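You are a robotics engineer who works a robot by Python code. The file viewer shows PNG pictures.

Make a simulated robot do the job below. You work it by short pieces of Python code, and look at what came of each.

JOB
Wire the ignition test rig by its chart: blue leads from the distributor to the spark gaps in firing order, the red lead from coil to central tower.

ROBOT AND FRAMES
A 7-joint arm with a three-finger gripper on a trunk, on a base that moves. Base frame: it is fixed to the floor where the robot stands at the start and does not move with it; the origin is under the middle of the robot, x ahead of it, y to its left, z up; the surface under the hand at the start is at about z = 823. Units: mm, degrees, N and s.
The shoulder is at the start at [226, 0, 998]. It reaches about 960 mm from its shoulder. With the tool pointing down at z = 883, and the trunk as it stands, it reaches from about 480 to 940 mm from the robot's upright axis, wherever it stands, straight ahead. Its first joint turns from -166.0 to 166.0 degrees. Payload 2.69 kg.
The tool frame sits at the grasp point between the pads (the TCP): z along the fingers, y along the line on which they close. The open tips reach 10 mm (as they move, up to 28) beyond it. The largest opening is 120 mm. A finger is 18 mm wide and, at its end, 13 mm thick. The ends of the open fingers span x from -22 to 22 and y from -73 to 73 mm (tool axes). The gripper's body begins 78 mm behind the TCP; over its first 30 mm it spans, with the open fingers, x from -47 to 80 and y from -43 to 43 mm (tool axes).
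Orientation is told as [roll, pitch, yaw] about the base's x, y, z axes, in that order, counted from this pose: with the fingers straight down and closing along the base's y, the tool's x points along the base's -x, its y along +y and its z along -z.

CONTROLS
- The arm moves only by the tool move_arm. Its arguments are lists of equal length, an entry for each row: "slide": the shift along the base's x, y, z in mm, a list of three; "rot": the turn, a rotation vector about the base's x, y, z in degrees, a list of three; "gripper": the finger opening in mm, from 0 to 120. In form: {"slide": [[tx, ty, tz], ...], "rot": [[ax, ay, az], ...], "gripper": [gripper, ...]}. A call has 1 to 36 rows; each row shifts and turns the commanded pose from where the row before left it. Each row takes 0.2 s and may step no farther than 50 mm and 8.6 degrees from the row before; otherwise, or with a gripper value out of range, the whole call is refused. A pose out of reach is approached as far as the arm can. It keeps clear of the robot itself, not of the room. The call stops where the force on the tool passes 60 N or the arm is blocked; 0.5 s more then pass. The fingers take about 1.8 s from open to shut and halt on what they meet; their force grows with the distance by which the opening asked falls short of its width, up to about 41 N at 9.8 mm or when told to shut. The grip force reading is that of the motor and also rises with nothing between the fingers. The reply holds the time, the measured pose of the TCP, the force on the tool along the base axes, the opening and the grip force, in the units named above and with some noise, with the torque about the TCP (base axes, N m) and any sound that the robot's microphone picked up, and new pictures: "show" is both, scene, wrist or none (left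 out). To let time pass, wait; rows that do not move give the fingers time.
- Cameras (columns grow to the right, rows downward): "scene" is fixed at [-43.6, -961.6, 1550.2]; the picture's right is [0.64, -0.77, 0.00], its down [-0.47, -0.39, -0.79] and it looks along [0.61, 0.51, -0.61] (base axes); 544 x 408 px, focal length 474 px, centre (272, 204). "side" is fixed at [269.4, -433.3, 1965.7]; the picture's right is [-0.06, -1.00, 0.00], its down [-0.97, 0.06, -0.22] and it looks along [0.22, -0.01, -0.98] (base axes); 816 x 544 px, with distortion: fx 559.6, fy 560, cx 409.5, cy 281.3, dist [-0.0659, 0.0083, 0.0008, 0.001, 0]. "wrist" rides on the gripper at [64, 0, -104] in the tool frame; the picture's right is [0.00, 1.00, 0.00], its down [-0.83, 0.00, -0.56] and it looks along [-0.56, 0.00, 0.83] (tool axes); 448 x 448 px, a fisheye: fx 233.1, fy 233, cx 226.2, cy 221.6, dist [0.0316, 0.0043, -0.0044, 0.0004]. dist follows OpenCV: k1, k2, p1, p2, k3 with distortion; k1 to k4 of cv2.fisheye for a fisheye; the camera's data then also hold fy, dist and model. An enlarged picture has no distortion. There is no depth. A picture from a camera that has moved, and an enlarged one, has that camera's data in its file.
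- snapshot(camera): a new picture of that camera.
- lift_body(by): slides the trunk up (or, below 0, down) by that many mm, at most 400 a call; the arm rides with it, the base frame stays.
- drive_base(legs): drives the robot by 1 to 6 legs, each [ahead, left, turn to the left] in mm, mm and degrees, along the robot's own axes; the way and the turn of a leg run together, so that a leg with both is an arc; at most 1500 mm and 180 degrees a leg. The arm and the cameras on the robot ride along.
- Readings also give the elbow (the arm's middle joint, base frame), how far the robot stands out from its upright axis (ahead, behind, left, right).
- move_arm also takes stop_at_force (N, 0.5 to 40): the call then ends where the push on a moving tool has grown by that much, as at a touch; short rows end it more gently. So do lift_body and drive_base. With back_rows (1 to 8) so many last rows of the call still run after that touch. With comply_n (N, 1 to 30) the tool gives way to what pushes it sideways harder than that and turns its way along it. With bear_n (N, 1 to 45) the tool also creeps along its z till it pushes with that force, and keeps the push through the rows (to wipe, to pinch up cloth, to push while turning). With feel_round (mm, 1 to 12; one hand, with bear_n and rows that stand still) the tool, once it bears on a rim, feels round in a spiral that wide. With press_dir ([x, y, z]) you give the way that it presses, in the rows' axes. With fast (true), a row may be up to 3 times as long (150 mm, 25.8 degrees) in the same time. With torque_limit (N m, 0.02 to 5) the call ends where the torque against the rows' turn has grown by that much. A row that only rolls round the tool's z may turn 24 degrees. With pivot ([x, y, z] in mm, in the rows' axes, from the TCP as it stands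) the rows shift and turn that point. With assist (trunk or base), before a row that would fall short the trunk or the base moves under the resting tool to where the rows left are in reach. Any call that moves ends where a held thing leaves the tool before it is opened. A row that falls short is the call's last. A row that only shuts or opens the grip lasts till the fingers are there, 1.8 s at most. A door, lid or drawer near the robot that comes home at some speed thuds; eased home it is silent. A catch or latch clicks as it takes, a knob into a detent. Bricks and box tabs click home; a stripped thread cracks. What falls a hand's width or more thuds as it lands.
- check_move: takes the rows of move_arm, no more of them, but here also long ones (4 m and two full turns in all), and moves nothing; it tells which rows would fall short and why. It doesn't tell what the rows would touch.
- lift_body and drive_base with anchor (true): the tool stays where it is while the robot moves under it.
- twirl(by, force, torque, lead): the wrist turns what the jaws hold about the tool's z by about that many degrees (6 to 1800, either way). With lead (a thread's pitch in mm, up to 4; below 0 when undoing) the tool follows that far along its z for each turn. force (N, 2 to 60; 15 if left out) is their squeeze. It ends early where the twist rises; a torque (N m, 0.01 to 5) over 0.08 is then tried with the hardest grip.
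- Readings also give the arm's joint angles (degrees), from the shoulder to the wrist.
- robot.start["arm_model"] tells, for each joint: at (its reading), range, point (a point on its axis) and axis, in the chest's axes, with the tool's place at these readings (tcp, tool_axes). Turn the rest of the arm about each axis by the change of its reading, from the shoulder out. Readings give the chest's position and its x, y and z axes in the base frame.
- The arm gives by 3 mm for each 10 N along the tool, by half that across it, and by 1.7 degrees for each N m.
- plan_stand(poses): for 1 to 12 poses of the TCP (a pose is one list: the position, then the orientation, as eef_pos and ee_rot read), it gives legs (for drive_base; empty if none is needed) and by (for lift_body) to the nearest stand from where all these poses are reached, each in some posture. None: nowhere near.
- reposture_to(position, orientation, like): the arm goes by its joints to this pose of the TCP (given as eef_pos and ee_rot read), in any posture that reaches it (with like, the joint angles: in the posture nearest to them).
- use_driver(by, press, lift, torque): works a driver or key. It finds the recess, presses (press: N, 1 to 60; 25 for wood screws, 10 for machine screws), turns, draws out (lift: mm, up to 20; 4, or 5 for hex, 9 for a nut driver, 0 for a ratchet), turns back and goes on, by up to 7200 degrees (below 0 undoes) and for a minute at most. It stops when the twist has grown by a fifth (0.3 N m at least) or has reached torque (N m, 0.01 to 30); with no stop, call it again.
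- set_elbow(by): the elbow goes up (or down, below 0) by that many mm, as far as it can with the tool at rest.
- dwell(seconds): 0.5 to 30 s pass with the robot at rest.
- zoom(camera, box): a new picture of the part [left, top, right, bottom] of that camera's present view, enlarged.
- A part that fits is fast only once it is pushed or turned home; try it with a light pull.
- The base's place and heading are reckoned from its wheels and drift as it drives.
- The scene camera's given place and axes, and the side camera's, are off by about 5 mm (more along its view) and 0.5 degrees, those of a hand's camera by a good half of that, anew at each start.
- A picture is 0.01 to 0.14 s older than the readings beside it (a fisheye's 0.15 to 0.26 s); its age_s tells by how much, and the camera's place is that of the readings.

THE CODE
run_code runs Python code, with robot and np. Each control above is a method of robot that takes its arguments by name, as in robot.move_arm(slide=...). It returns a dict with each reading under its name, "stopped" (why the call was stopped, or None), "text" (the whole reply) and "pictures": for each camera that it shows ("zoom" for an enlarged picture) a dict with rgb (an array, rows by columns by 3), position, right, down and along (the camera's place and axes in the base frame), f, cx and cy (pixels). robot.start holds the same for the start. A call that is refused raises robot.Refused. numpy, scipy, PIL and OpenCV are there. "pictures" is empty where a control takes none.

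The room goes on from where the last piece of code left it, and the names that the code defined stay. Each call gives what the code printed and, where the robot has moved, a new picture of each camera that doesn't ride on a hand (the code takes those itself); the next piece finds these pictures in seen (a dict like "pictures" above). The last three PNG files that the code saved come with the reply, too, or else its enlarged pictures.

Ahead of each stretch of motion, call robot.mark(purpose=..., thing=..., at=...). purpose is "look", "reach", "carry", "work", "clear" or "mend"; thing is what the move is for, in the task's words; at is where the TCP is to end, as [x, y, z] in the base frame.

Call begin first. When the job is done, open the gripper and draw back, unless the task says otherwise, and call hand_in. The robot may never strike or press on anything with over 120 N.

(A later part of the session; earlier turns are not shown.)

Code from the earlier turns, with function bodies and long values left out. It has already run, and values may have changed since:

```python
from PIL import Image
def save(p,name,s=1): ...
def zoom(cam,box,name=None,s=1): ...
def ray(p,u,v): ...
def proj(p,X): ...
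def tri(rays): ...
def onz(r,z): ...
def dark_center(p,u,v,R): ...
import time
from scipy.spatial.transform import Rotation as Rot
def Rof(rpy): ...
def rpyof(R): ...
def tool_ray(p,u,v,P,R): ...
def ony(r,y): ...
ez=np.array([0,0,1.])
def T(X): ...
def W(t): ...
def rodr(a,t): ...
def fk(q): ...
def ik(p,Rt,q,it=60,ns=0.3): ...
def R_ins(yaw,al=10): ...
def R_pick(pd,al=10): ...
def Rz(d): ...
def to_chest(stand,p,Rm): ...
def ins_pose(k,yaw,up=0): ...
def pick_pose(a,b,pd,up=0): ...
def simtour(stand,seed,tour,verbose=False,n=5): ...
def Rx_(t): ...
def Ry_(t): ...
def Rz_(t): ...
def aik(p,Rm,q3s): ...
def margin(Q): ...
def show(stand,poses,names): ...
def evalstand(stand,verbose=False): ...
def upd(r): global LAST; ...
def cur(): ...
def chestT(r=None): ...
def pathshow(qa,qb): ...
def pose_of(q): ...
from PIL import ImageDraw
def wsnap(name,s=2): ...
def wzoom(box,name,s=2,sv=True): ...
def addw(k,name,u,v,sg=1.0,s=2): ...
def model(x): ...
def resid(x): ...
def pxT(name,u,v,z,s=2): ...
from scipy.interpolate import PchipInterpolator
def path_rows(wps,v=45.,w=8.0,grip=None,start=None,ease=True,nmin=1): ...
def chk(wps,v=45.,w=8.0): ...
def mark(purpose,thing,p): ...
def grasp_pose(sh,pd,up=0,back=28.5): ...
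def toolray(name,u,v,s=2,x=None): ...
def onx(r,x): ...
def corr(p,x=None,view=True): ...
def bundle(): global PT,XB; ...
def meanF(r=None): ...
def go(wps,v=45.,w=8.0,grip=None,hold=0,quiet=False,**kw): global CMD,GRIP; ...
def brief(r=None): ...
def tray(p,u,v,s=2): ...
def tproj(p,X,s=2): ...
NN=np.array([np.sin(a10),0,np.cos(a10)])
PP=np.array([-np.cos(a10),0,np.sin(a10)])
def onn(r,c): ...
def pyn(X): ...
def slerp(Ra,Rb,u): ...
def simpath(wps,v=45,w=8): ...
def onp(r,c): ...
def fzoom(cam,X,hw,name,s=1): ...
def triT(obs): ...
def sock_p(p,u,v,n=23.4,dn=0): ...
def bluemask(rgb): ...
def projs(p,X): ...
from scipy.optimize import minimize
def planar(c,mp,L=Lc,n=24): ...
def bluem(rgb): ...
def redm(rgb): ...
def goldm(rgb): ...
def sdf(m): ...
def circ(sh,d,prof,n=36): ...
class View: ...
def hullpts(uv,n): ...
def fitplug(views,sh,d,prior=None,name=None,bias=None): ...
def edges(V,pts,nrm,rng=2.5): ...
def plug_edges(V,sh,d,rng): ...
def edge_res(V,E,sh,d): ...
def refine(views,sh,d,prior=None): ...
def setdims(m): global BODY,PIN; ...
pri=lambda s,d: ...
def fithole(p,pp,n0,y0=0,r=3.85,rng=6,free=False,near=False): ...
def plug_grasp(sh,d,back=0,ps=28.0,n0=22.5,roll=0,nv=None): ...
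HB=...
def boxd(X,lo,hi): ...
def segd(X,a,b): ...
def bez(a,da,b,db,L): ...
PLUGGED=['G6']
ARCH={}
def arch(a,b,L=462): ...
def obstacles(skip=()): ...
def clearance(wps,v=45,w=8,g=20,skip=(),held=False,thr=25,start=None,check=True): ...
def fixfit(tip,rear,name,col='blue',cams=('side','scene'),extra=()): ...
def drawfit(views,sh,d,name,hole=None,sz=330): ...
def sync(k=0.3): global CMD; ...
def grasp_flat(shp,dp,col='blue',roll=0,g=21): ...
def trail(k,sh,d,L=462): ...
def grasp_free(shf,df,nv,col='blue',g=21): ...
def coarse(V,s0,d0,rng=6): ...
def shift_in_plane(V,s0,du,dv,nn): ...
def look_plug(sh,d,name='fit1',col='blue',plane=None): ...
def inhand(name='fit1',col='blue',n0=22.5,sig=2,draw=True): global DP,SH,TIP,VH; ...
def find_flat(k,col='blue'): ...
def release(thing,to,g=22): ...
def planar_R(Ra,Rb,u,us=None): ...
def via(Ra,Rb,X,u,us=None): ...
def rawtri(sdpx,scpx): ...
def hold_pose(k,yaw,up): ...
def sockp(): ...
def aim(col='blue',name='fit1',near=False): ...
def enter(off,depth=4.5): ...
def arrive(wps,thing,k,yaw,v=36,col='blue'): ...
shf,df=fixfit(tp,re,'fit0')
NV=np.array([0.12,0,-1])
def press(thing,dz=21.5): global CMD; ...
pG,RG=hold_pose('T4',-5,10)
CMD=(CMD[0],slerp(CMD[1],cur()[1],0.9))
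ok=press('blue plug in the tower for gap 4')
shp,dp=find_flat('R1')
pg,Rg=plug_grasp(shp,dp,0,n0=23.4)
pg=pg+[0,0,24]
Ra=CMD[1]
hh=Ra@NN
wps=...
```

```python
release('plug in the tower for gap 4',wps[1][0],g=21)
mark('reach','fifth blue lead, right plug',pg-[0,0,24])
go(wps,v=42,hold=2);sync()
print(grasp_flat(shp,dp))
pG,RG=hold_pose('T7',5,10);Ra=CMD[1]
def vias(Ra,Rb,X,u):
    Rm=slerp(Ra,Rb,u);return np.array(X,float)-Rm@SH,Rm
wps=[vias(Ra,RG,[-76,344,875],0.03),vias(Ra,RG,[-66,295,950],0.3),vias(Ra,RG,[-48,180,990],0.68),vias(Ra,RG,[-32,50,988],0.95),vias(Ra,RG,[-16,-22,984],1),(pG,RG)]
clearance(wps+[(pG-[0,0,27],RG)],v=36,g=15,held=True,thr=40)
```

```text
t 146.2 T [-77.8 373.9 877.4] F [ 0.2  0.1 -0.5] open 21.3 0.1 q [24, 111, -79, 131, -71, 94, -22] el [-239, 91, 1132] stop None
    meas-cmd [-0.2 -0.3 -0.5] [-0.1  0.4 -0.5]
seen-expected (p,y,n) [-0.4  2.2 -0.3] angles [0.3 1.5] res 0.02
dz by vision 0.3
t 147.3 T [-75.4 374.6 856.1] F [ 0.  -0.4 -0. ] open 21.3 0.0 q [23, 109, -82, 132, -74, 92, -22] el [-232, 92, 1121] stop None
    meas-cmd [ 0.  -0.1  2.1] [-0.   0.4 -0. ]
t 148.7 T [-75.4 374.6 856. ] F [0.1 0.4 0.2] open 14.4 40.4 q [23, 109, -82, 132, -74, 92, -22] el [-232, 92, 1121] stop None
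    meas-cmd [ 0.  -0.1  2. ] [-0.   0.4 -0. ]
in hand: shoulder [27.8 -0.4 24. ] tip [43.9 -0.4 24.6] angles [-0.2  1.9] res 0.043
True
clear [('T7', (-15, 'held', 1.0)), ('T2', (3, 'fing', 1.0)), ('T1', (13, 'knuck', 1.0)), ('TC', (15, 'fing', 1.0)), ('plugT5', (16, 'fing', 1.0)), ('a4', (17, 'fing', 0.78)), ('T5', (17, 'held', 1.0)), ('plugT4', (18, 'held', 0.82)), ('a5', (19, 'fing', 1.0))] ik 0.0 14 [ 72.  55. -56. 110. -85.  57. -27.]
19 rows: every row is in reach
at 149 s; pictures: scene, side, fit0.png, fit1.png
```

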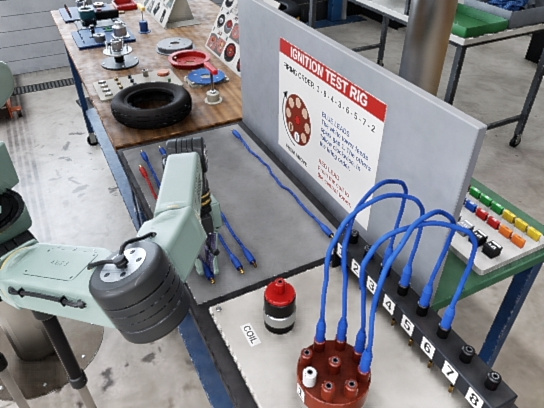

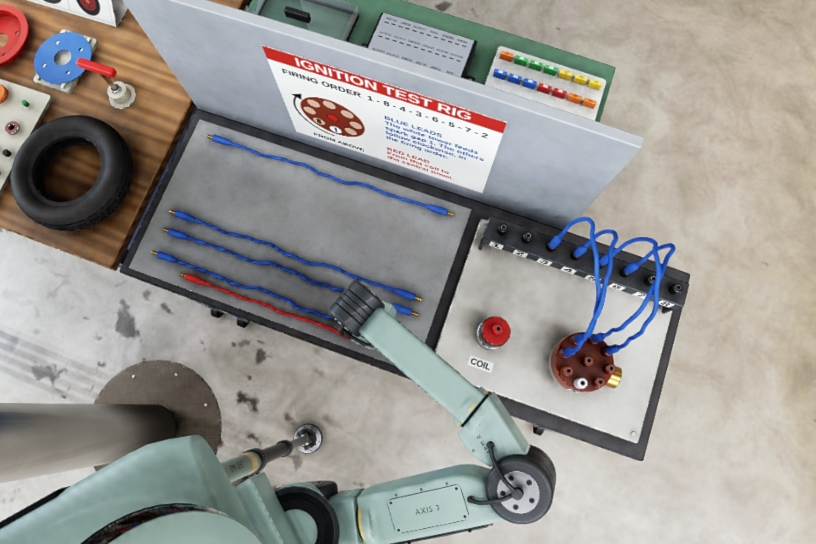

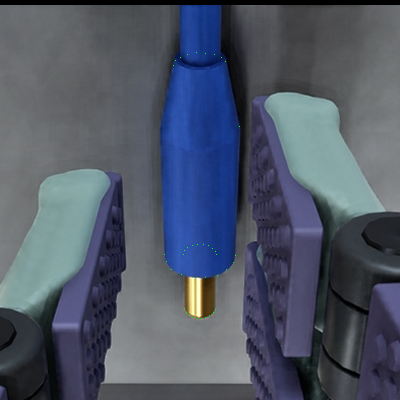

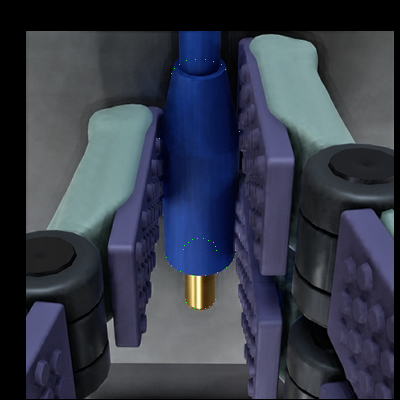

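```python
off=arrive(wps,'blue lead to the distributor tower for gap 7','T7',5,v=36)
```

```text
t 152.8 T [ -22.8  -43.1 1001.6] F [ 0.3 -0.5 -0.5] open 14.4 40.5 q [71, 58, -54, 109, -84, 57, -24] el [-506, 72, 823] stop None
    meas-cmd [ 0.2 -0.8  1.5] [-0.2  0.   0.2]
in hand: shoulder [28.3 -0.3 24.3] tip [44.4 -0.3 24.3] angles [0.  0.1] res 0.026
hole-tip (p,y,n) [10.4 -0.5  1.6] r 4.015 score 7.06
t 154.9 T [-22.9 -40.9 986.2] F [-0.7 -0.3  1.7] open 14.4 41.1 q [71, 56, -55, 110, -85, 57, -26] el [-504, 80, 813] stop None
    meas-cmd [-1.3  0.9  0.6] [-0.2 -0.1  0.2]
[39.7 -0.2 24. ] [44.4 -0.3 24.3]
at 155 s; pictures: scene, side, fit0.png, we.png
```

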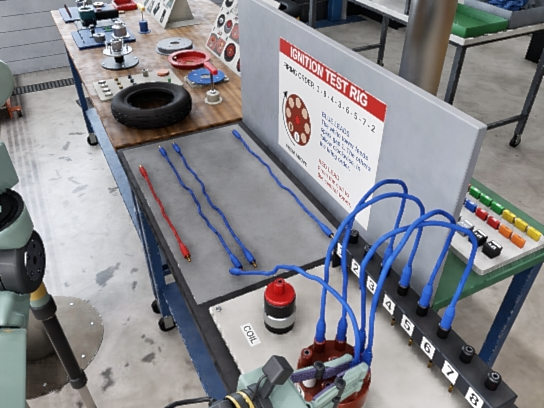

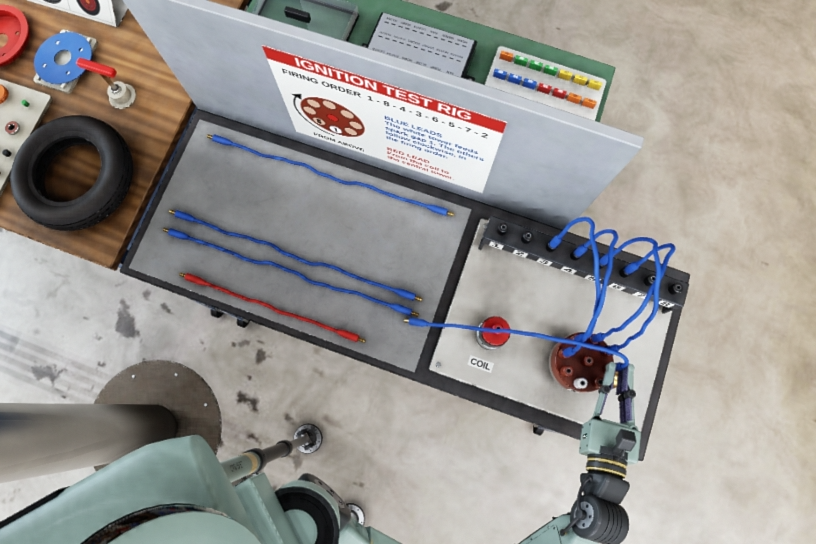

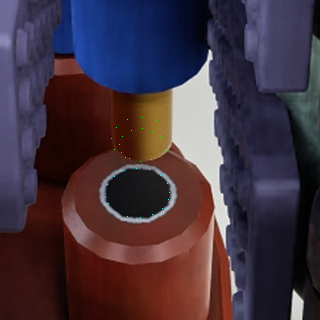

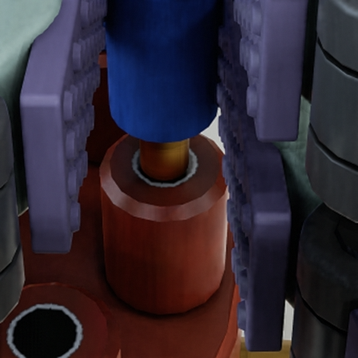

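```python
ok=press('blue plug in the tower for gap 7');print(ok)
PLUGGED.append('T7')
tp=rawtri((402,320),(228,271));re=rawtri((425,324),(244,273))
shf,df=fixfit(tp,re,'fit0')
class Rod:
    def __init__(s,base,L=462,n=20,c=168,gj=1.0):
        s.b=np.array(base,float);s.n=n;s.l=L/n;s.k=c**3/s.l;s.gj=gj;s.x=np.zeros((n+1,3));s.R0=np.eye(3)
    def chain(s,x):
        Rs=Rot.from_rotvec(x).as_matrix();F=[];Rc=s.R0
        for i in range(s.n+1): Rc=Rc@Rs[i];F.append(Rc)
        F=np.array(F);P=np.vstack([s.b,s.b+np.cumsum(F[:-1,:,2]*s.l,0)]);return F,P
    def eg(s,xf,pt,Rt,wr,obs):
        x=xf.reshape(-1,3);F,P=s.chain(x);kk=np.array([1,1,s.gj])*s.k*np.r_[2,[1]*(s.n-1),2][:,None]
        E=0.5*(kk*x*x).sum()+s.l*P[1:,2].sum();G=np.zeros_like(P);G[1:,2]=s.l
        e=P[-1]-pt;E+=0.5*300*e@e;G[-1]+=300*e
        d=P[:,None]-P[None];dn=np.linalg.norm(d,axis=2)+1e-9;m=(np.abs(np.subtract.outer(np.arange(s.n+1),np.arange(s.n+1)))>2)&(dn<19)
        pen=np.where(m,19-dn,0);E+=0.25*150*(pen**2).sum();G-=150*((pen/dn)[...,None]*d).sum(1)
        if obs is not None:
            d=P[:,None]-obs[None];dn=np.linalg.norm(d,axis=2)+1e-9;pen=np.clip(15-dn,0,None);E+=0.5*15*(pen**2).sum();G-=15*((pen/dn)[...,None]*d).sum(1)
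        rv=Rot.from_matrix(F[-1]@Rt.T).as_rotvec()
        if wr<0: rv=np.cross(Rt[:,2],F[-1][:,2]);wr=-wr
        E+=0.5*wr*rv@rv
        cg=np.cumsum(G[::-1],0)[::-1];cm=np.cumsum(np.cross(P,G)[::-1],0)[::-1];tq=cm-np.cross(P,cg)+wr*rv
        tl=np.einsum('nji,nj->ni',F,tq);th=np.linalg.norm(x,axis=1)[:,None]+1e-6
        c1=np.cross(x,tl);gr=tl+(1-np.cos(th))/th**2*c1+(th-np.sin(th))/th**3*np.cross(x,c1)
        return E/1e5,(gr+kk*x).ravel()/1e5
    def solve(s,pt,Rt,wr=5e6,obs=None):
        r=minimize(s.eg,s.x.ravel(),args=(pt,Rt,wr,obs),jac=True,method='L-BFGS-B',options=dict(maxiter=600,maxcor=30));s.x=r.x.reshape(-1,3);return s.chain(s.x)
def simrod(k,sh,d,wps,start,L=462,gj=1.0,obs=None,every=3):
    rod=Rod(PT[k]+[0,0,44],L,gj=gj);h=(sh-PT[k])[:2];h=np.r_[h/np.linalg.norm(h),0];rod.x[:]=np.cross(ez,h)*2.3/21
    a=np.cross(ez,h);a-=(a@d)*d;a/=np.linalg.norm(a);F,P=rod.solve(sh-44*d,np.column_stack([a,np.cross(d,a),d]),-5e6)
    rows,ps=path_rows(wps,20,5,None,start,ease=False);Rrel=start[1].T@F[-1];prel=start[1].T@(P[-1]-start[0]);out=[]
    for i,(p,Rm) in enumerate(ps):
        F,P=rod.solve(p+Rm@prel,Rm@Rrel,obs=obs);Xt=(P[:-2]-p)@Rm
        ds={n:boxd(Xt,*b(15)).min() for n,b in HB.items()};n=min(ds,key=ds.get);out.append((P,p,Rm))
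        if i%every==0 or i==len(ps)-1: print(i,p.round(),'mid',P[10].round(),'zmax',P[:,2].max().round(),n,round(ds[n]),'twist',round(np.degrees(rod.x[:,2].sum())))
    return out
def plotrods(out,name,every=4):
    im=Image.new('RGB',(900,460),'white');dr=ImageDraw.Draw(im)
    f1=lambda X:(280-X[1]*0.8,260-X[0]*0.8);f2=lambda X:(620+X[0]*0.8,400-(X[2]-850)*0.8)
    for f in(f1,f2):
        for k in PT:
            if k[0]!='R': u,v=f(PT[k]);dr.ellipse([u-6,v-6,u+6,v+6],outline='gray')
        for v in ARCH.values(): dr.line([f(X) for X in v],fill='lightgray')
        idx=list(range(0,len(out),every))+[len(out)-1]
        for j,i in enumerate(idx):
            P,p,Rm=out[i];col=(int(255*j/len(idx)),60,int(255-255*j/len(idx)));dr.line([f(X) for X in P],fill=col,width=3 if i==len(out)-1 else 1);dr.line([f(p+Rm@[0,0,25]),f(p-Rm[:,2]*100),f(p+Rm@[70,0,-105])],fill='green')
    im.save(name+'.png')
NV2=np.array([0.1,0,-1]);stp=plug_grasp(shf,df,0,nv=NV2);Ra=stp[1]
pG,RG=hold_pose('G7',28,10);Rmid=R_ins(10)
wc=[(stp[0]+[-8,0,45],slerp(Ra,Rmid,0.05)),(np.array([-85,230,1000]),slerp(Ra,Rmid,0.45)),(np.array([-120,60,1025]),slerp(Ra,Rmid,0.9)),(np.array([-85,-110,1020]),R_ins(15)),(np.array([40,-150,1015]),R_ins(26)),(pG+[-22,-12,12],RG),(pG,RG)]
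obs=np.vstack(list(ARCH.values()))
t0=time.time();out=simrod('T7',shf,df,wc,stp,obs=obs);plotrods(out,'rod');print(time.time()-t0)
```

```text
t 157.1 T [-22.3 -42.1 975.6] F [ 3.5 -0.3 20.3] open 14.4 40.7 q [72, 54, -56, 110, -85, 56, -28] el [-506, 87, 799] stop None
    heard: snap
    meas-cmd [-0.6 -0.1 11.5] [ 0.1 -1.5  0. ]
t 158.2 T [-22.8 -42.4 975.3] F [-0.9  0.5 -6.4] open 14.4 40.9 q [72, 55, -55, 110, -85, 57, -26] el [-507, 80, 809] stop None
    meas-cmd [-1.  -0.4 -1.5] [0.2 0.5 0.2]
True
[-33.2 358.3 818.8] [0.87, 0.87]
[-23.  308.6 851.9] [5.47, 5.47]
shoulder [-31.  338.4 834.6] dir [-0.054, 0.809, -0.586] az 94 pitch 36 res 0.08
0 [-33. 329. 869.] mid [ -16.  139. 1022.] zmax 1063.0 fing 42 twist 0
3 [-43. 328. 921.] mid [ -18.  132. 1066.] zmax 1085.0 fing 42 twist -5
6 [-58. 306. 958.] mid [ -17.  115. 1106.] zmax 1113.0 fing 41 twist -16
9 [-74. 264. 986.] mid [ -18.   88. 1141.] zmax 1142.0 fing 41 twist -22
12 [ -88.  221. 1003.] mid [ -19.   62. 1164.] zmax 1164.0 fing 41 twist -26
15 [-102.  173. 1014.] mid [ -21.   36. 1180.] zmax 1180.0 fing 41 twist -25
18 [-114.  119. 1022.] mid [ -23.    7. 1192.] zmax 1194.0 fing 41 twist -17
21 [-120.   65. 1025.] mid [ -21.  -17. 1198.] zmax 1202.0 fing 42 twist -4
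24 [-116.    6. 1024.] mid [ -11.  -46. 1200.] zmax 1205.0 fing 41 twist 24
27 [-106.  -56. 1023.] mid [   5.  -70. 1198.] zmax 1205.0 fing 41 twist 68
30 [ -89. -103. 1020.] mid [  18.  -81. 1196.] zmax 1203.0 fing 41 twist 109
33 [ -57. -128. 1018.] mid [  41.  -83. 1193.] zmax 1200.0 fing 41 twist 138
36 [   4. -146. 1016.] mid [  85.  -73. 1183.] zmax 1193.0 fing 41 twist 184
39 [  59. -147. 1015.] mid [ 121.  -51. 1168.] zmax 1184.0 fing 42 twist 225
42 [ 108. -119. 1014.] mid [ 151.  -11. 1144.] zmax 1167.0 fing 43 twist 251
45 [ 155.  -89. 1010.] mid [ 188.   22. 1066.] zmax 1121.0 fing 44 twist 227
46 [ 169.  -81. 1000.] mid [ 173.   43. 1085.] zmax 1123.0 fing 44 twist 277
3.012929677963257
at 158 s; pictures: scene, side, we.png, fit0.png, rod.png
```

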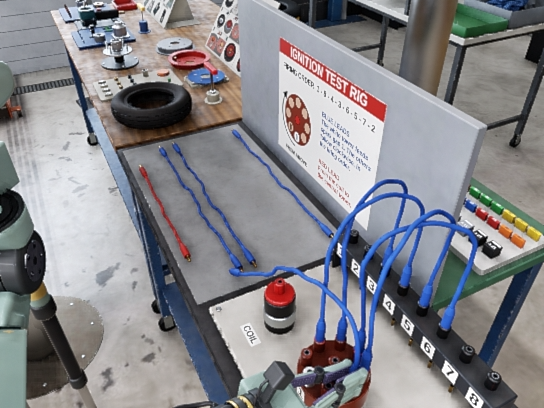

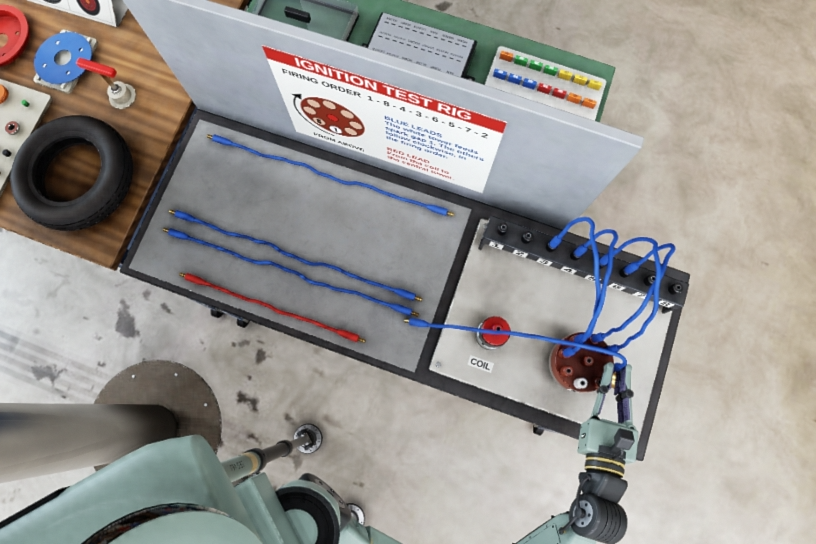

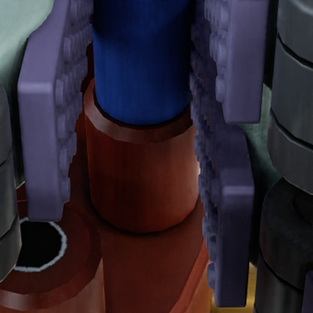

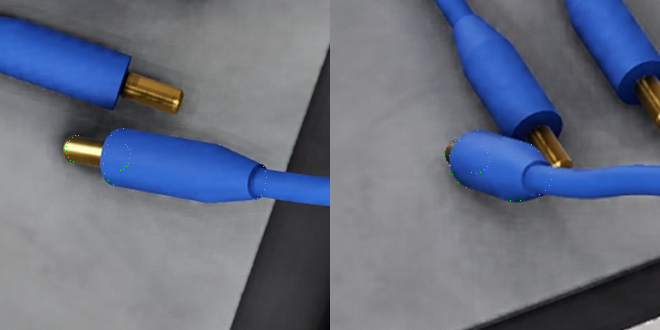

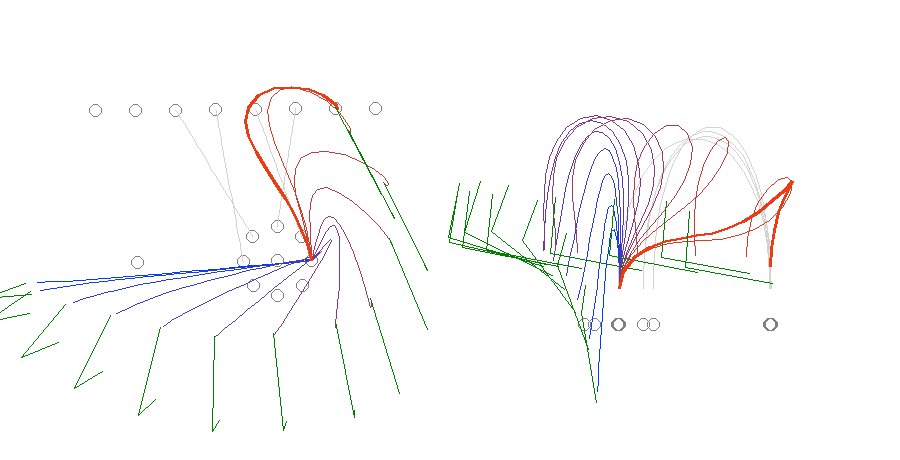

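```python
ARCH['c']=trail('T7',shf,df)
pg,Rg=plug_grasp(shf,df,28,nv=NV2);Ra=CMD[1];hh=Ra@NN
wps=[(CMD[0]-20*hh+[0,0,14],Ra),(np.array([-85,0,1008]),slerp(Ra,Rg,0.1)),(np.array([-105,160,1000]),slerp(Ra,Rg,0.5)),(pg+[-40,-15,50],slerp(Ra,Rg,0.87)),(plug_grasp(shf,df,50,nv=NV2)[0]-[4,0,0],Rg),(pg,Rg)]
clearance(wps,g=22,skip=['plugT7'],thr=40)
```

```text
clear [('c', (-9, 'fing', 0.0)), ('T7', (2, 'fing', 0.0)), ('T2', (7, 'fing', 0.0)), ('TC', (13, 'fing', 0.0)), ('T1', (14, 'knuck', 0.0)), ('plugT5', (15, 'fing', 0.0)), ('a5', (18, 'fing', 0.0)), ('T5', (22, 'fing', 0.0)), ('plugT6', (33, 'fing', 0.0))] ik 74.6 0 [ 20. 115. -82. 130. -82. 101. 153.]
15 rows: would fall short: row 6, 7, 8, 9, 10, 11, 12, 13 (row 6: joint 4 at its end (1 is at the shoulder); short by 18.0 mm and 4.0 degrees; another posture of the arm reaches the last pose; with assist the robot looks for a place from which the rows are in reach)
at 158 s; pictures: scene, side
```

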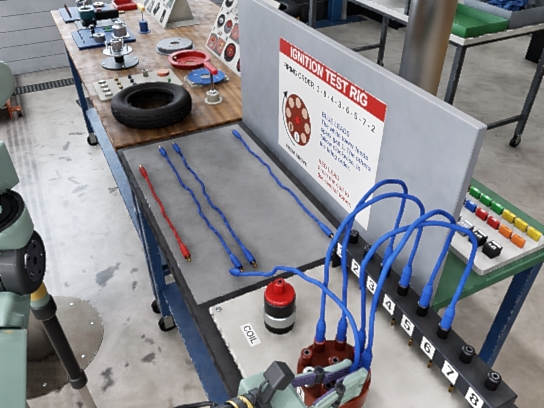

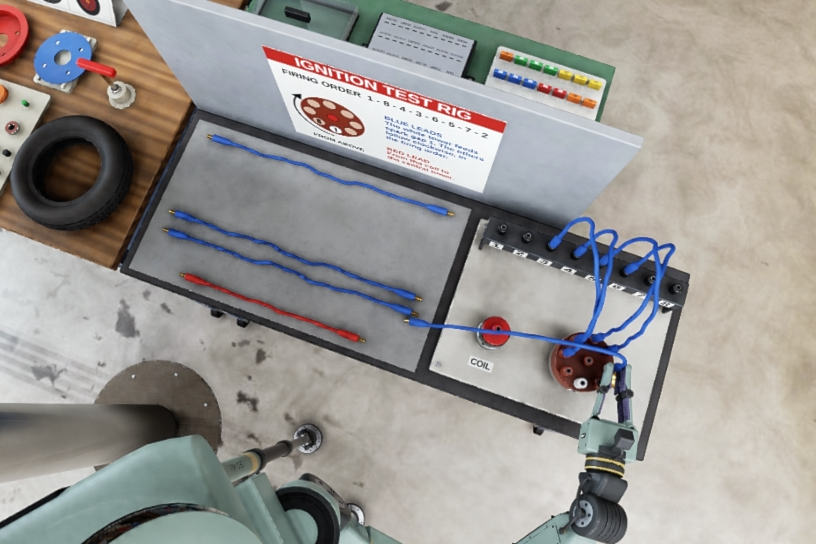

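```python
q3o=np.arange(-130,-25,5)
def pathcost(wps,start,OBX,OBR,g,held,cmin,zmin):
    rows_ps=path_poses(wps,start);c,Rh=chestT();cost=0;n=len(rows_ps);prev=None;L=0
    acc=None
    for i,(p,Rm) in enumerate(rows_ps):
        Q,E=aik(Rh.T@(p-c),Rh.T@Rm,q3o)
        if Q is None: cost+=50;continue
        Q=Q[0];m=np.minimum(margin(Q),np.abs(Q[:,5])-5);pen=np.clip(11-m,0,40)**2*0.02
        acc=pen if acc is None else pen+(acc[None]+0.004*(q3o[:,None]-q3o[None])**2).min(1)
        Xt=(OBX-p)@Rm;d=np.min([boxd(Xt,*b(g)) for b in HB.values()]+[segd(Xt,np.array([0,0,-175.]),np.array([0,0,-235.]))-54]+([segd(Xt,-14*PP+23*NN,41*PP+23*NN)-6] if held else []),0)-OBR
        de=min(np.linalg.norm(p-rows_ps[0][0]),np.linalg.norm(p-rows_ps[-1][0]));cost+=0.02*np.clip(min(cmin,de*0.5-10)-d.min(),0,None)**2
        if de>60: cost+=0.01*max(zmin-(p+28*Rm[:,2])[2],0)**2
        if prev is not None: L+=np.hypot(np.linalg.norm(p-prev[0])/45,np.degrees(Rot.from_matrix(Rm@prev[1].T).magnitude())/8)
        prev=(p,Rm)
    return cost+L+(acc.min() if acc is not None else 0)
def path_poses(wps,start,n=26):
    Ps=[start[0]]+[w[0] for w in wps];Rs=[start[1]]+[w[1] for w in wps]
    rvs=[Rot.from_matrix(Rs[i+1]@Rs[i].T).as_rotvec() for i in range(len(wps))]
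    seg=[max(np.linalg.norm(Ps[i+1]-Ps[i])/42,np.degrees(np.linalg.norm(rvs[i]))/8,1e-3) for i in range(len(wps))]
    tt=np.r_[0,np.cumsum(seg)];ts=np.linspace(0,tt[-1],n);X=PchipInterpolator(tt,np.array(Ps))(ts);out=[]
    for t,x in zip(ts,X):
        i=min(np.searchsorted(tt,t,'right')-1,len(wps)-1);out.append((x,Rot.from_rotvec(rvs[i]*(t-tt[i])/seg[i]).as_matrix()@Rs[i]))
    return out
def shape(wps,free,start=None,g=22,held=False,skip=(),cmin=25,zmin=880,wp=0.0002,iters=22,seed=0):
    start=start or CMD;ob=obstacles(skip);OBX=np.vstack([X for k,(X,r) in ob.items()]);OBR=np.concatenate([[r]*len(X) for k,(X,r) in ob.items()])
    lo=np.min([w[0] for w in wps]+[start[0]],0)-230;hi=np.max([w[0] for w in wps]+[start[0]],0)+230;m=((OBX>lo)&(OBX<hi)).all(1);OBX,OBR=OBX[m],OBR[m]
    def mk(x):
        w=list(wps)
        for j,i in enumerate(free): w[i]=(wps[i][0]+x[6*j:6*j+3]*25,Rot.from_rotvec(np.radians(x[6*j+3:6*j+6]*10)).as_matrix()@wps[i][1])
        return w
    f=lambda x:pathcost(mk(x),start,OBX,OBR,g,held,cmin,zmin)+wp*625*(x.reshape(-1,6)[:,:3]**2).sum()
    rs=np.random.RandomState(seed);mu=np.zeros(6*len(free));sg=np.ones_like(mu);best=(f(mu),mu);c0=best[0]
    for it in range(iters):
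        X=mu+sg*rs.randn(36,len(mu));cs=np.array([f(x) for x in X]);o=np.argsort(cs)[:8]
        if cs[o[0]]<best[0]: best=(cs[o[0]],X[o[0]])
        sg=0.7*sg+0.3*np.sqrt(((X[o]-mu)**2).mean(0));mu=X[o].mean(0)
    if f(mu)<best[0]: best=(f(mu),mu)
    w=mk(best[1]);print('cost',round(c0,1),'->',round(best[0],1),[(w[i][0].round().tolist(),w[i][1][:,2].round(1).tolist()) for i in free]);return w
t0=time.time();w2=shape(wps,[1,2,3],skip=['plugT7']);clearance(w2,g=22,skip=['plugT7'],thr=40);print(time.time()-t0)
```

```text
cost 77.2 -> 19.9 [([-85.0, 5.0, 1014.0], [0.9, -0.1, -0.5]), ([-94.0, 149.0, 989.0], [0.3, -0.2, -0.9]), ([-81.0, 314.0, 944.0], [0.2, -0.2, -0.9])]
clear [('c', (-9, 'fing', 0.0)), ('T7', (2, 'fing', 0.0)), ('T2', (7, 'fing', 0.0)), ('TC', (13, 'fing', 0.0)), ('T1', (14, 'knuck', 0.0)), ('plugT5', (15, 'fing', 0.0)), ('a5', (18, 'fing', 0.0)), ('T5', (22, 'fing', 0.0)), ('plugT6', (33, 'fing', 0.0))] ik 0.0 0 [ 20. 121. -84. 130. -80.  95. 152.]
18 rows: every row is in reach
43.223536014556885
at 158 s; pictures: scene, side
```

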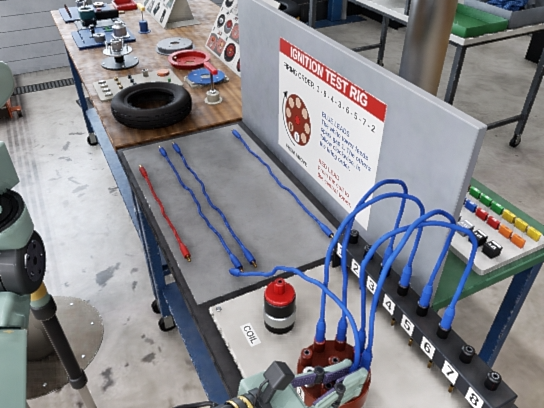

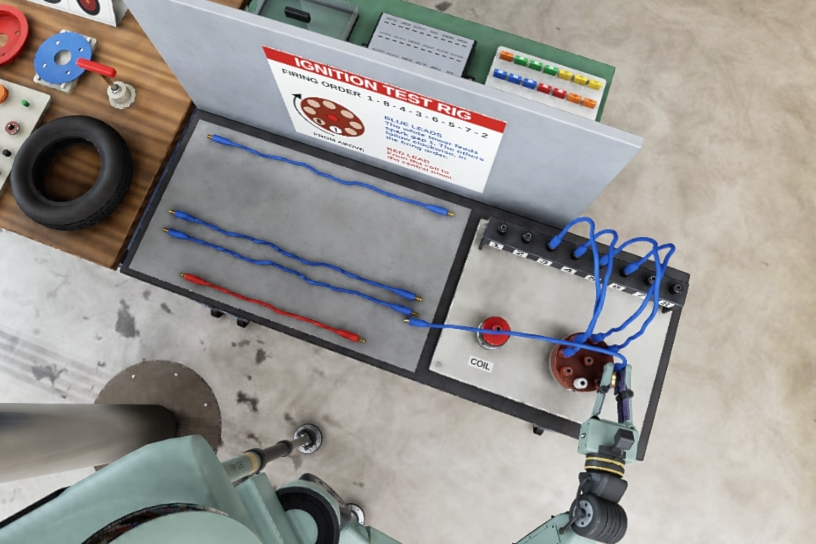

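```python
release('plug in the tower for gap 7',w2[1][0],g=21)
mark('reach','free plug of the lead for gap 7',plug_grasp(shf,df,0,nv=NV2)[0])
go(w2,v=42,hold=2);sync()
print(grasp_free(shf,df,NV2));ARCH.pop('c')
pG,RG=hold_pose('G7',28,10);Ra=CMD[1];Rmid=R_ins(12)
ARCH['leg7']=np.array([PT['T7']+[0,0,z] for z in range(44,200,10)])
wc=[(CMD[0]+[-5,0,42],slerp(Ra,Rmid,0.03)),(np.array([-70,215,985]),slerp(Ra,Rmid,0.3)),(np.array([-95,50,1020]),slerp(Ra,Rmid,0.8)),(np.array([-65,-100,1018]),R_ins(17)),(np.array([45,-140,1015]),R_ins(26)),(pG+[-22,-12,12],RG),(pG,RG)]
wc=shape(wc,[1,2,3],g=15,held=True,cmin=28,zmin=940,iters=16)
clearance(wc+[(pG-[0,0,27],RG)],v=40,g=15,held=True,thr=40)
out=simrod('T7',CMD[0]+CMD[1]@SH,CMD[1]@DP,wc,CMD,every=5)
```

```text
t 163.7 T [-37.4 339.7 895.9] F [ 0.1 -0.3 -0.5] open 20.2 0.1 q [20, 116, -82, 130, -82, 100, 153] el [-226, 117, 1158] stop None
    meas-cmd [-0.1 -0.8  1.8] [-0.2 -0.2 -0.1]
seen-expected (p,y,n) [ 0.1 -2.  -0.1] angles [0.9 0. ] res 0.03
t 166.1 T [-32.5 327.9 868.5] F [-0.1  0.1 -0. ] open 15.7 40.6 q [20, 114, -86, 130, -86, 98, 152] el [-227, 110, 1146] stop None
    meas-cmd [-1.4 -1.2 -0.9] [ 0.  -0.2 -0. ]
in hand: shoulder [27.8 -0.1 22.3] tip [43.9  0.1 22.3] angles [0.6 0.2] res 0.04
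True
cost 59.8 -> 30.6 [([-40.0, 250.0, 1020.0], [0.3, -0.2, -0.9]), ([-97.0, 54.0, 1026.0], [0.8, 0.3, -0.5]), ([-72.0, -94.0, 1016.0], [0.9, 0.4, -0.3])]
clear [('G7', (-13, 'held', 1.0)), ('rail', (11, 'held', 1.0)), ('G8', (15, 'knuck', 1.0)), ('plugG6', (20, 'fing', 1.0)), ('G6', (23, 'fing', 1.0)), ('a6', (24, 'fing', 1.0)), ('T1', (38, 'held', 0.63))] ik 0.0 8 [ 32.  73. -42.  49. -64.  72. -66.]
30 rows: every row is in reach
0 [-31. 329. 869.] mid [ -13.  140. 1022.] zmax 1063.0 fing 42 twist 0
5 [-38. 314. 958.] mid [ -10.  117. 1098.] zmax 1108.0 fing 41 twist -7
10 [ -40.  249. 1020.] mid [   2.   62. 1156.] zmax 1157.0 fing 39 twist -19
15 [ -53.  199. 1023.] mid [  20.   36. 1173.] zmax 1173.0 fing 39 twist -42
20 [ -74.  151. 1025.] mid [  22.   17. 1183.] zmax 1183.0 fing 40 twist -48
25 [ -92.   97. 1026.] mid [  19.   -1. 1191.] zmax 1193.0 fing 41 twist -41
30 [ -96.   28. 1026.] mid [  19.  -28. 1197.] zmax 1201.0 fing 41 twist -18
35 [ -81.  -70. 1018.] mid [  32.  -71. 1194.] zmax 1201.0 fing 41 twist 65
40 [ -31. -122. 1016.] mid [  69.  -80. 1186.] zmax 1195.0 fing 41 twist 136
45 [  62. -138. 1015.] mid [ 130.  -43. 1163.] zmax 1181.0 fing 42 twist 220
50 [ 142.  -95. 1012.] mid [ 180.   24. 1086.] zmax 1134.0 fing 44 twist 241
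52 [171. -80. 999.] mid [ 163.   43. 1105.] zmax 1135.0 fing 44 twist 303
at 166 s; pictures: scene, side, fit0.png, fit1.png
```

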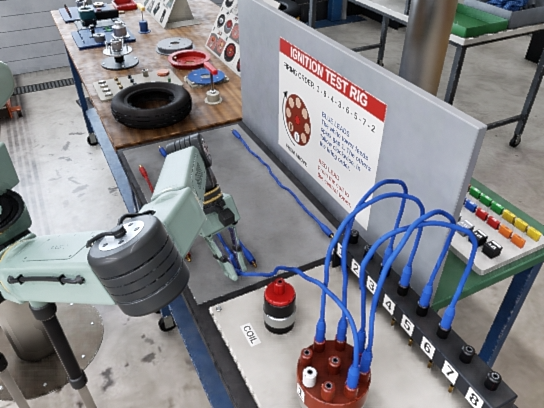

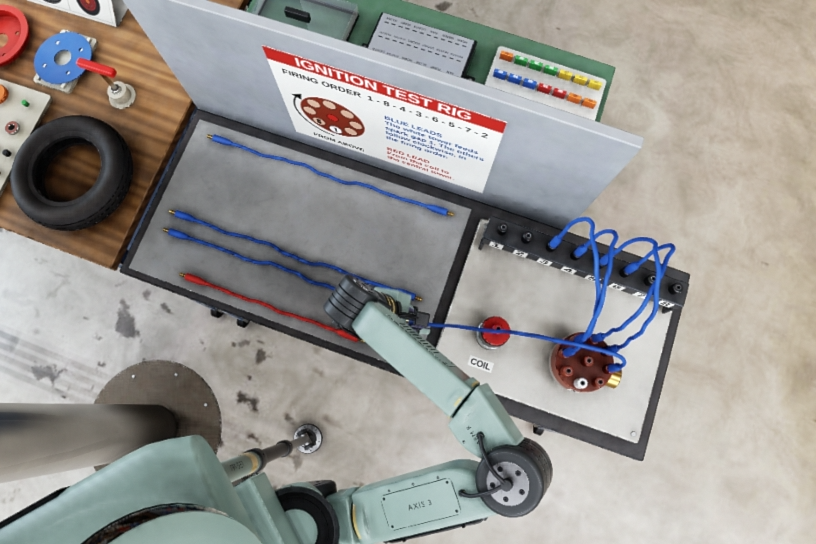

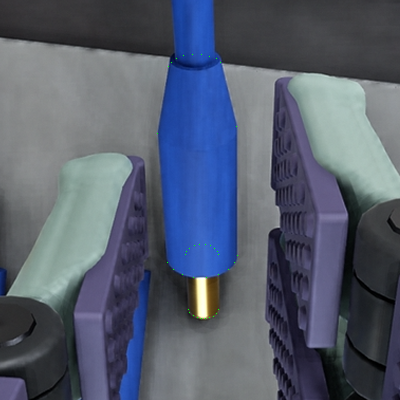

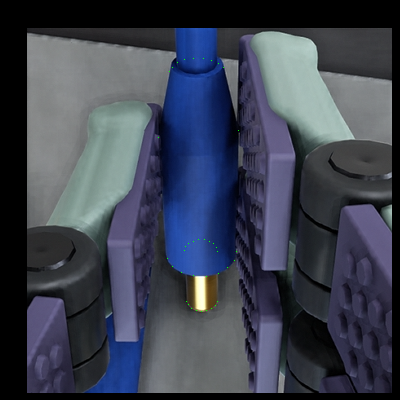

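```python
off=arrive(wc,'blue lead from its tower to spark gap 7','G7',28,v=40)
```

```text
t 172.4 T [169.6 -79.7 999.5] F [-0.4  0.8  0. ] open 15.2 40.5 q [30, 74, -38, 49, -68, 74, -63] el [-280, 50, 922] stop None
    meas-cmd [-0.9  0.1  0.1] [ 0.1  0.2 -0.1]
in hand: shoulder [27.9 -0.3 22.2] tip [44.  -0.2 22. ] angles [ 0.1 -0.6] res 0.029
hole-tip (p,y,n) [9.9 1.8 1.4] r 3.963 score 9.67
t 174.3 T [171.8 -80.  985.4] F [-0.1 -0.1  1.6] open 15.2 40.9 q [30, 73, -38, 48, -68, 74, -64] el [-281, 53, 916] stop None
    meas-cmd [-0.7  0.6  0.3] [0.2 0.  0. ]
[39.7 -0.2 21.6] [44.  -0.2 22. ]
at 174 s; pictures: scene, side, fit0.png, we.png
```

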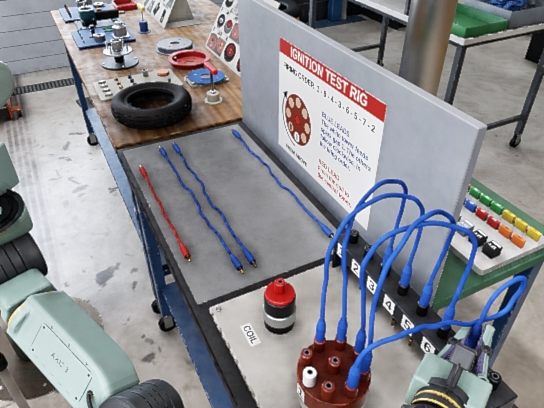

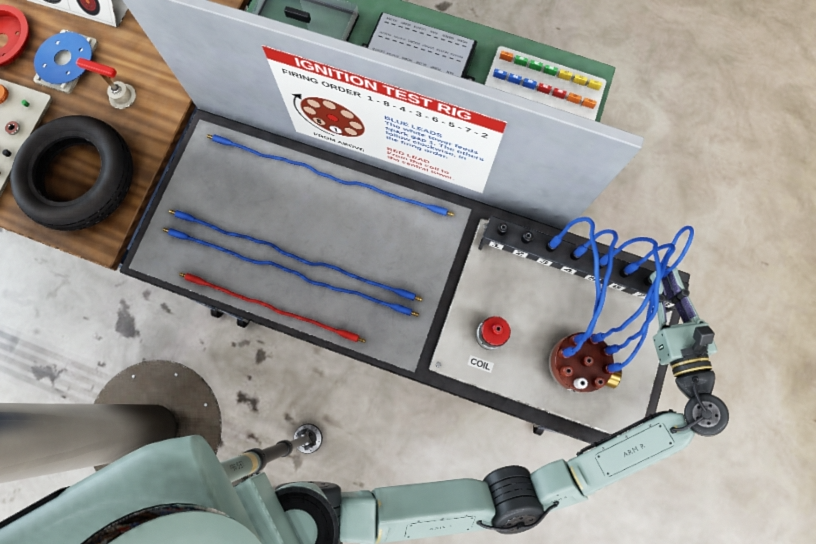

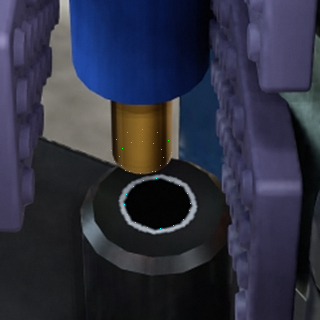

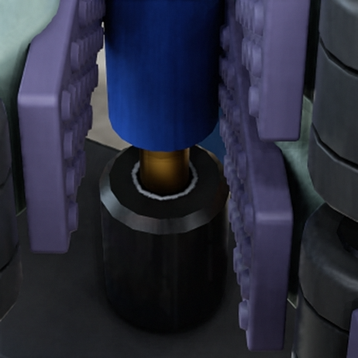

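```python
ok=press('blue plug in spark gap 7');print(ok)
PLUGGED.append('G7')
a=zoom('side',[560,200,760,400],'l_sd');a['cam']='side';b=zoom('scene',[330,240,544,408],'l_sc',1.5);b['cam']='scene'
```

```text
t 176.5 T [171.8 -81.1 973. ] F [ 0.6 -0.1 14.3] open 15.2 40.9 q [30, 71, -38, 48, -68, 74, -66] el [-281, 53, 908] stop None
    heard: snap
    meas-cmd [-0.7 -0.5  9.4] [ 0.3 -0.9 -0. ]
t 177.4 T [172.1 -81.1 973.7] F [-2.3 -0.1 -1.7] open 15.2 40.7 q [30, 72, -38, 48, -68, 74, -65] el [-281, 54, 909] stop None
    meas-cmd [-0.3 -0.5 -0.9] [ 0.2  0.3 -0.1]
True
at 177 s; pictures: scene, side, we.png, l_sd.png, l_sc.png
```

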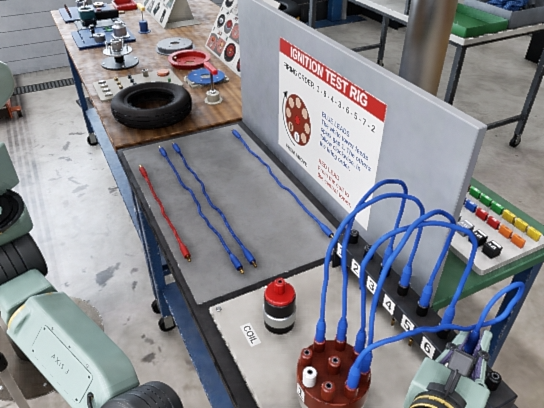

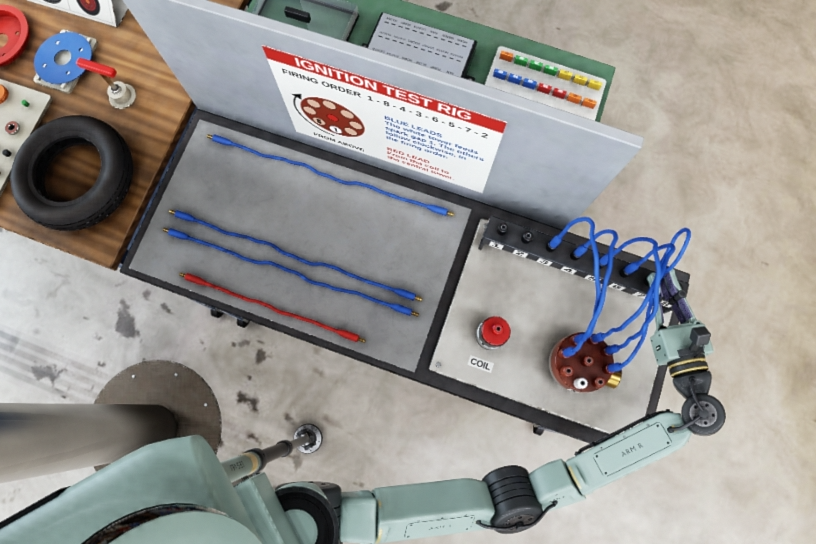

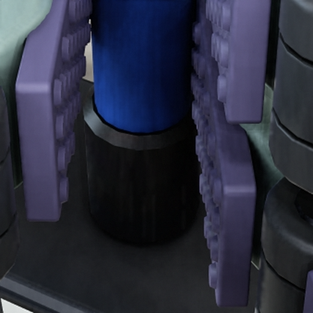

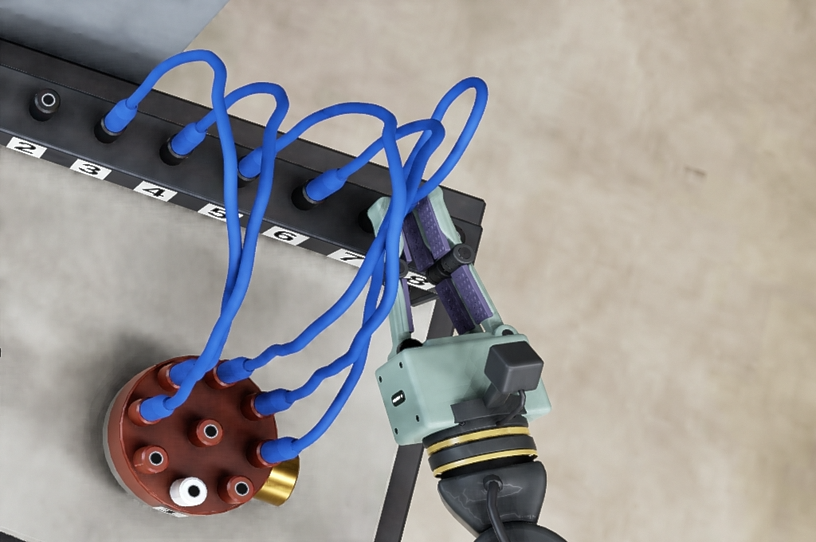

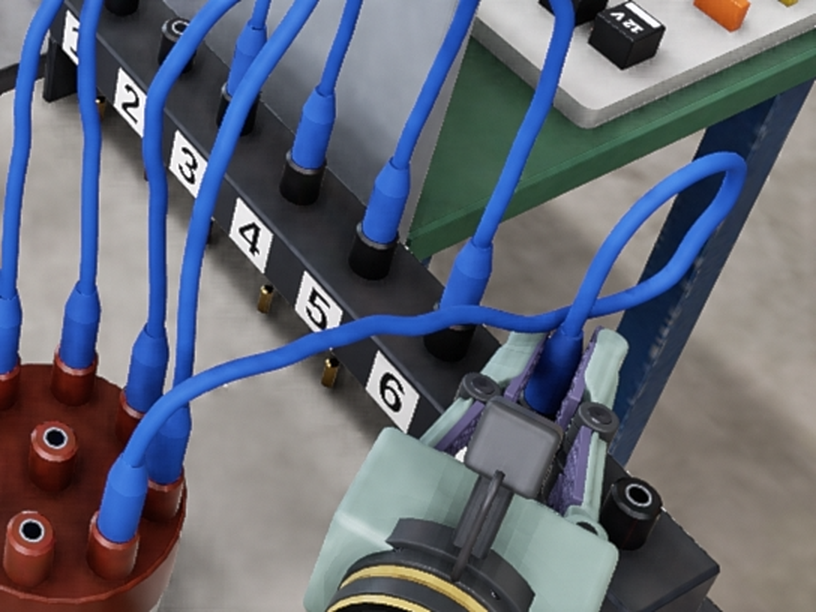

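```python
go([(CMD[0]+[0,0,1.3],None)],v=6,hold=2)
ARCH.pop('leg7');ARCH['a7']=np.vstack([bez(PT['T7']+[0,0,44],ez,np.array([190,-50,1010.]),np.array([-1,0,0.]),225),bez(np.array([190,-50,1010.]),np.array([1,0,0.]),PT['G7']+[0,0,44],ez,235)])
a=zoom('side',[465,110,525,205],'b_sd');a['cam']='side';b=zoom('scene',[345,95,405,240],'b_sc',1.5);b['cam']='scene'
shp,dp=find_flat('R8')
```

```text
t 178.1 T [172.2 -81.1 973.8] F [-1.2  0.6 -5. ] open 15.2 40.8 q [30, 72, -38, 48, -68, 74, -65] el [-282, 54, 911] stop None
    meas-cmd [-0.3 -0.4 -2.1] [ 0.1  0.4 -0.1]
shoulder [216.6 348.6 831.3] dir [0.023, -1.0, -0.001] az -89 pitch 0 res 0.06
at 178 s; pictures: scene, side, b_sd.png, b_sc.png, fit0.png
```

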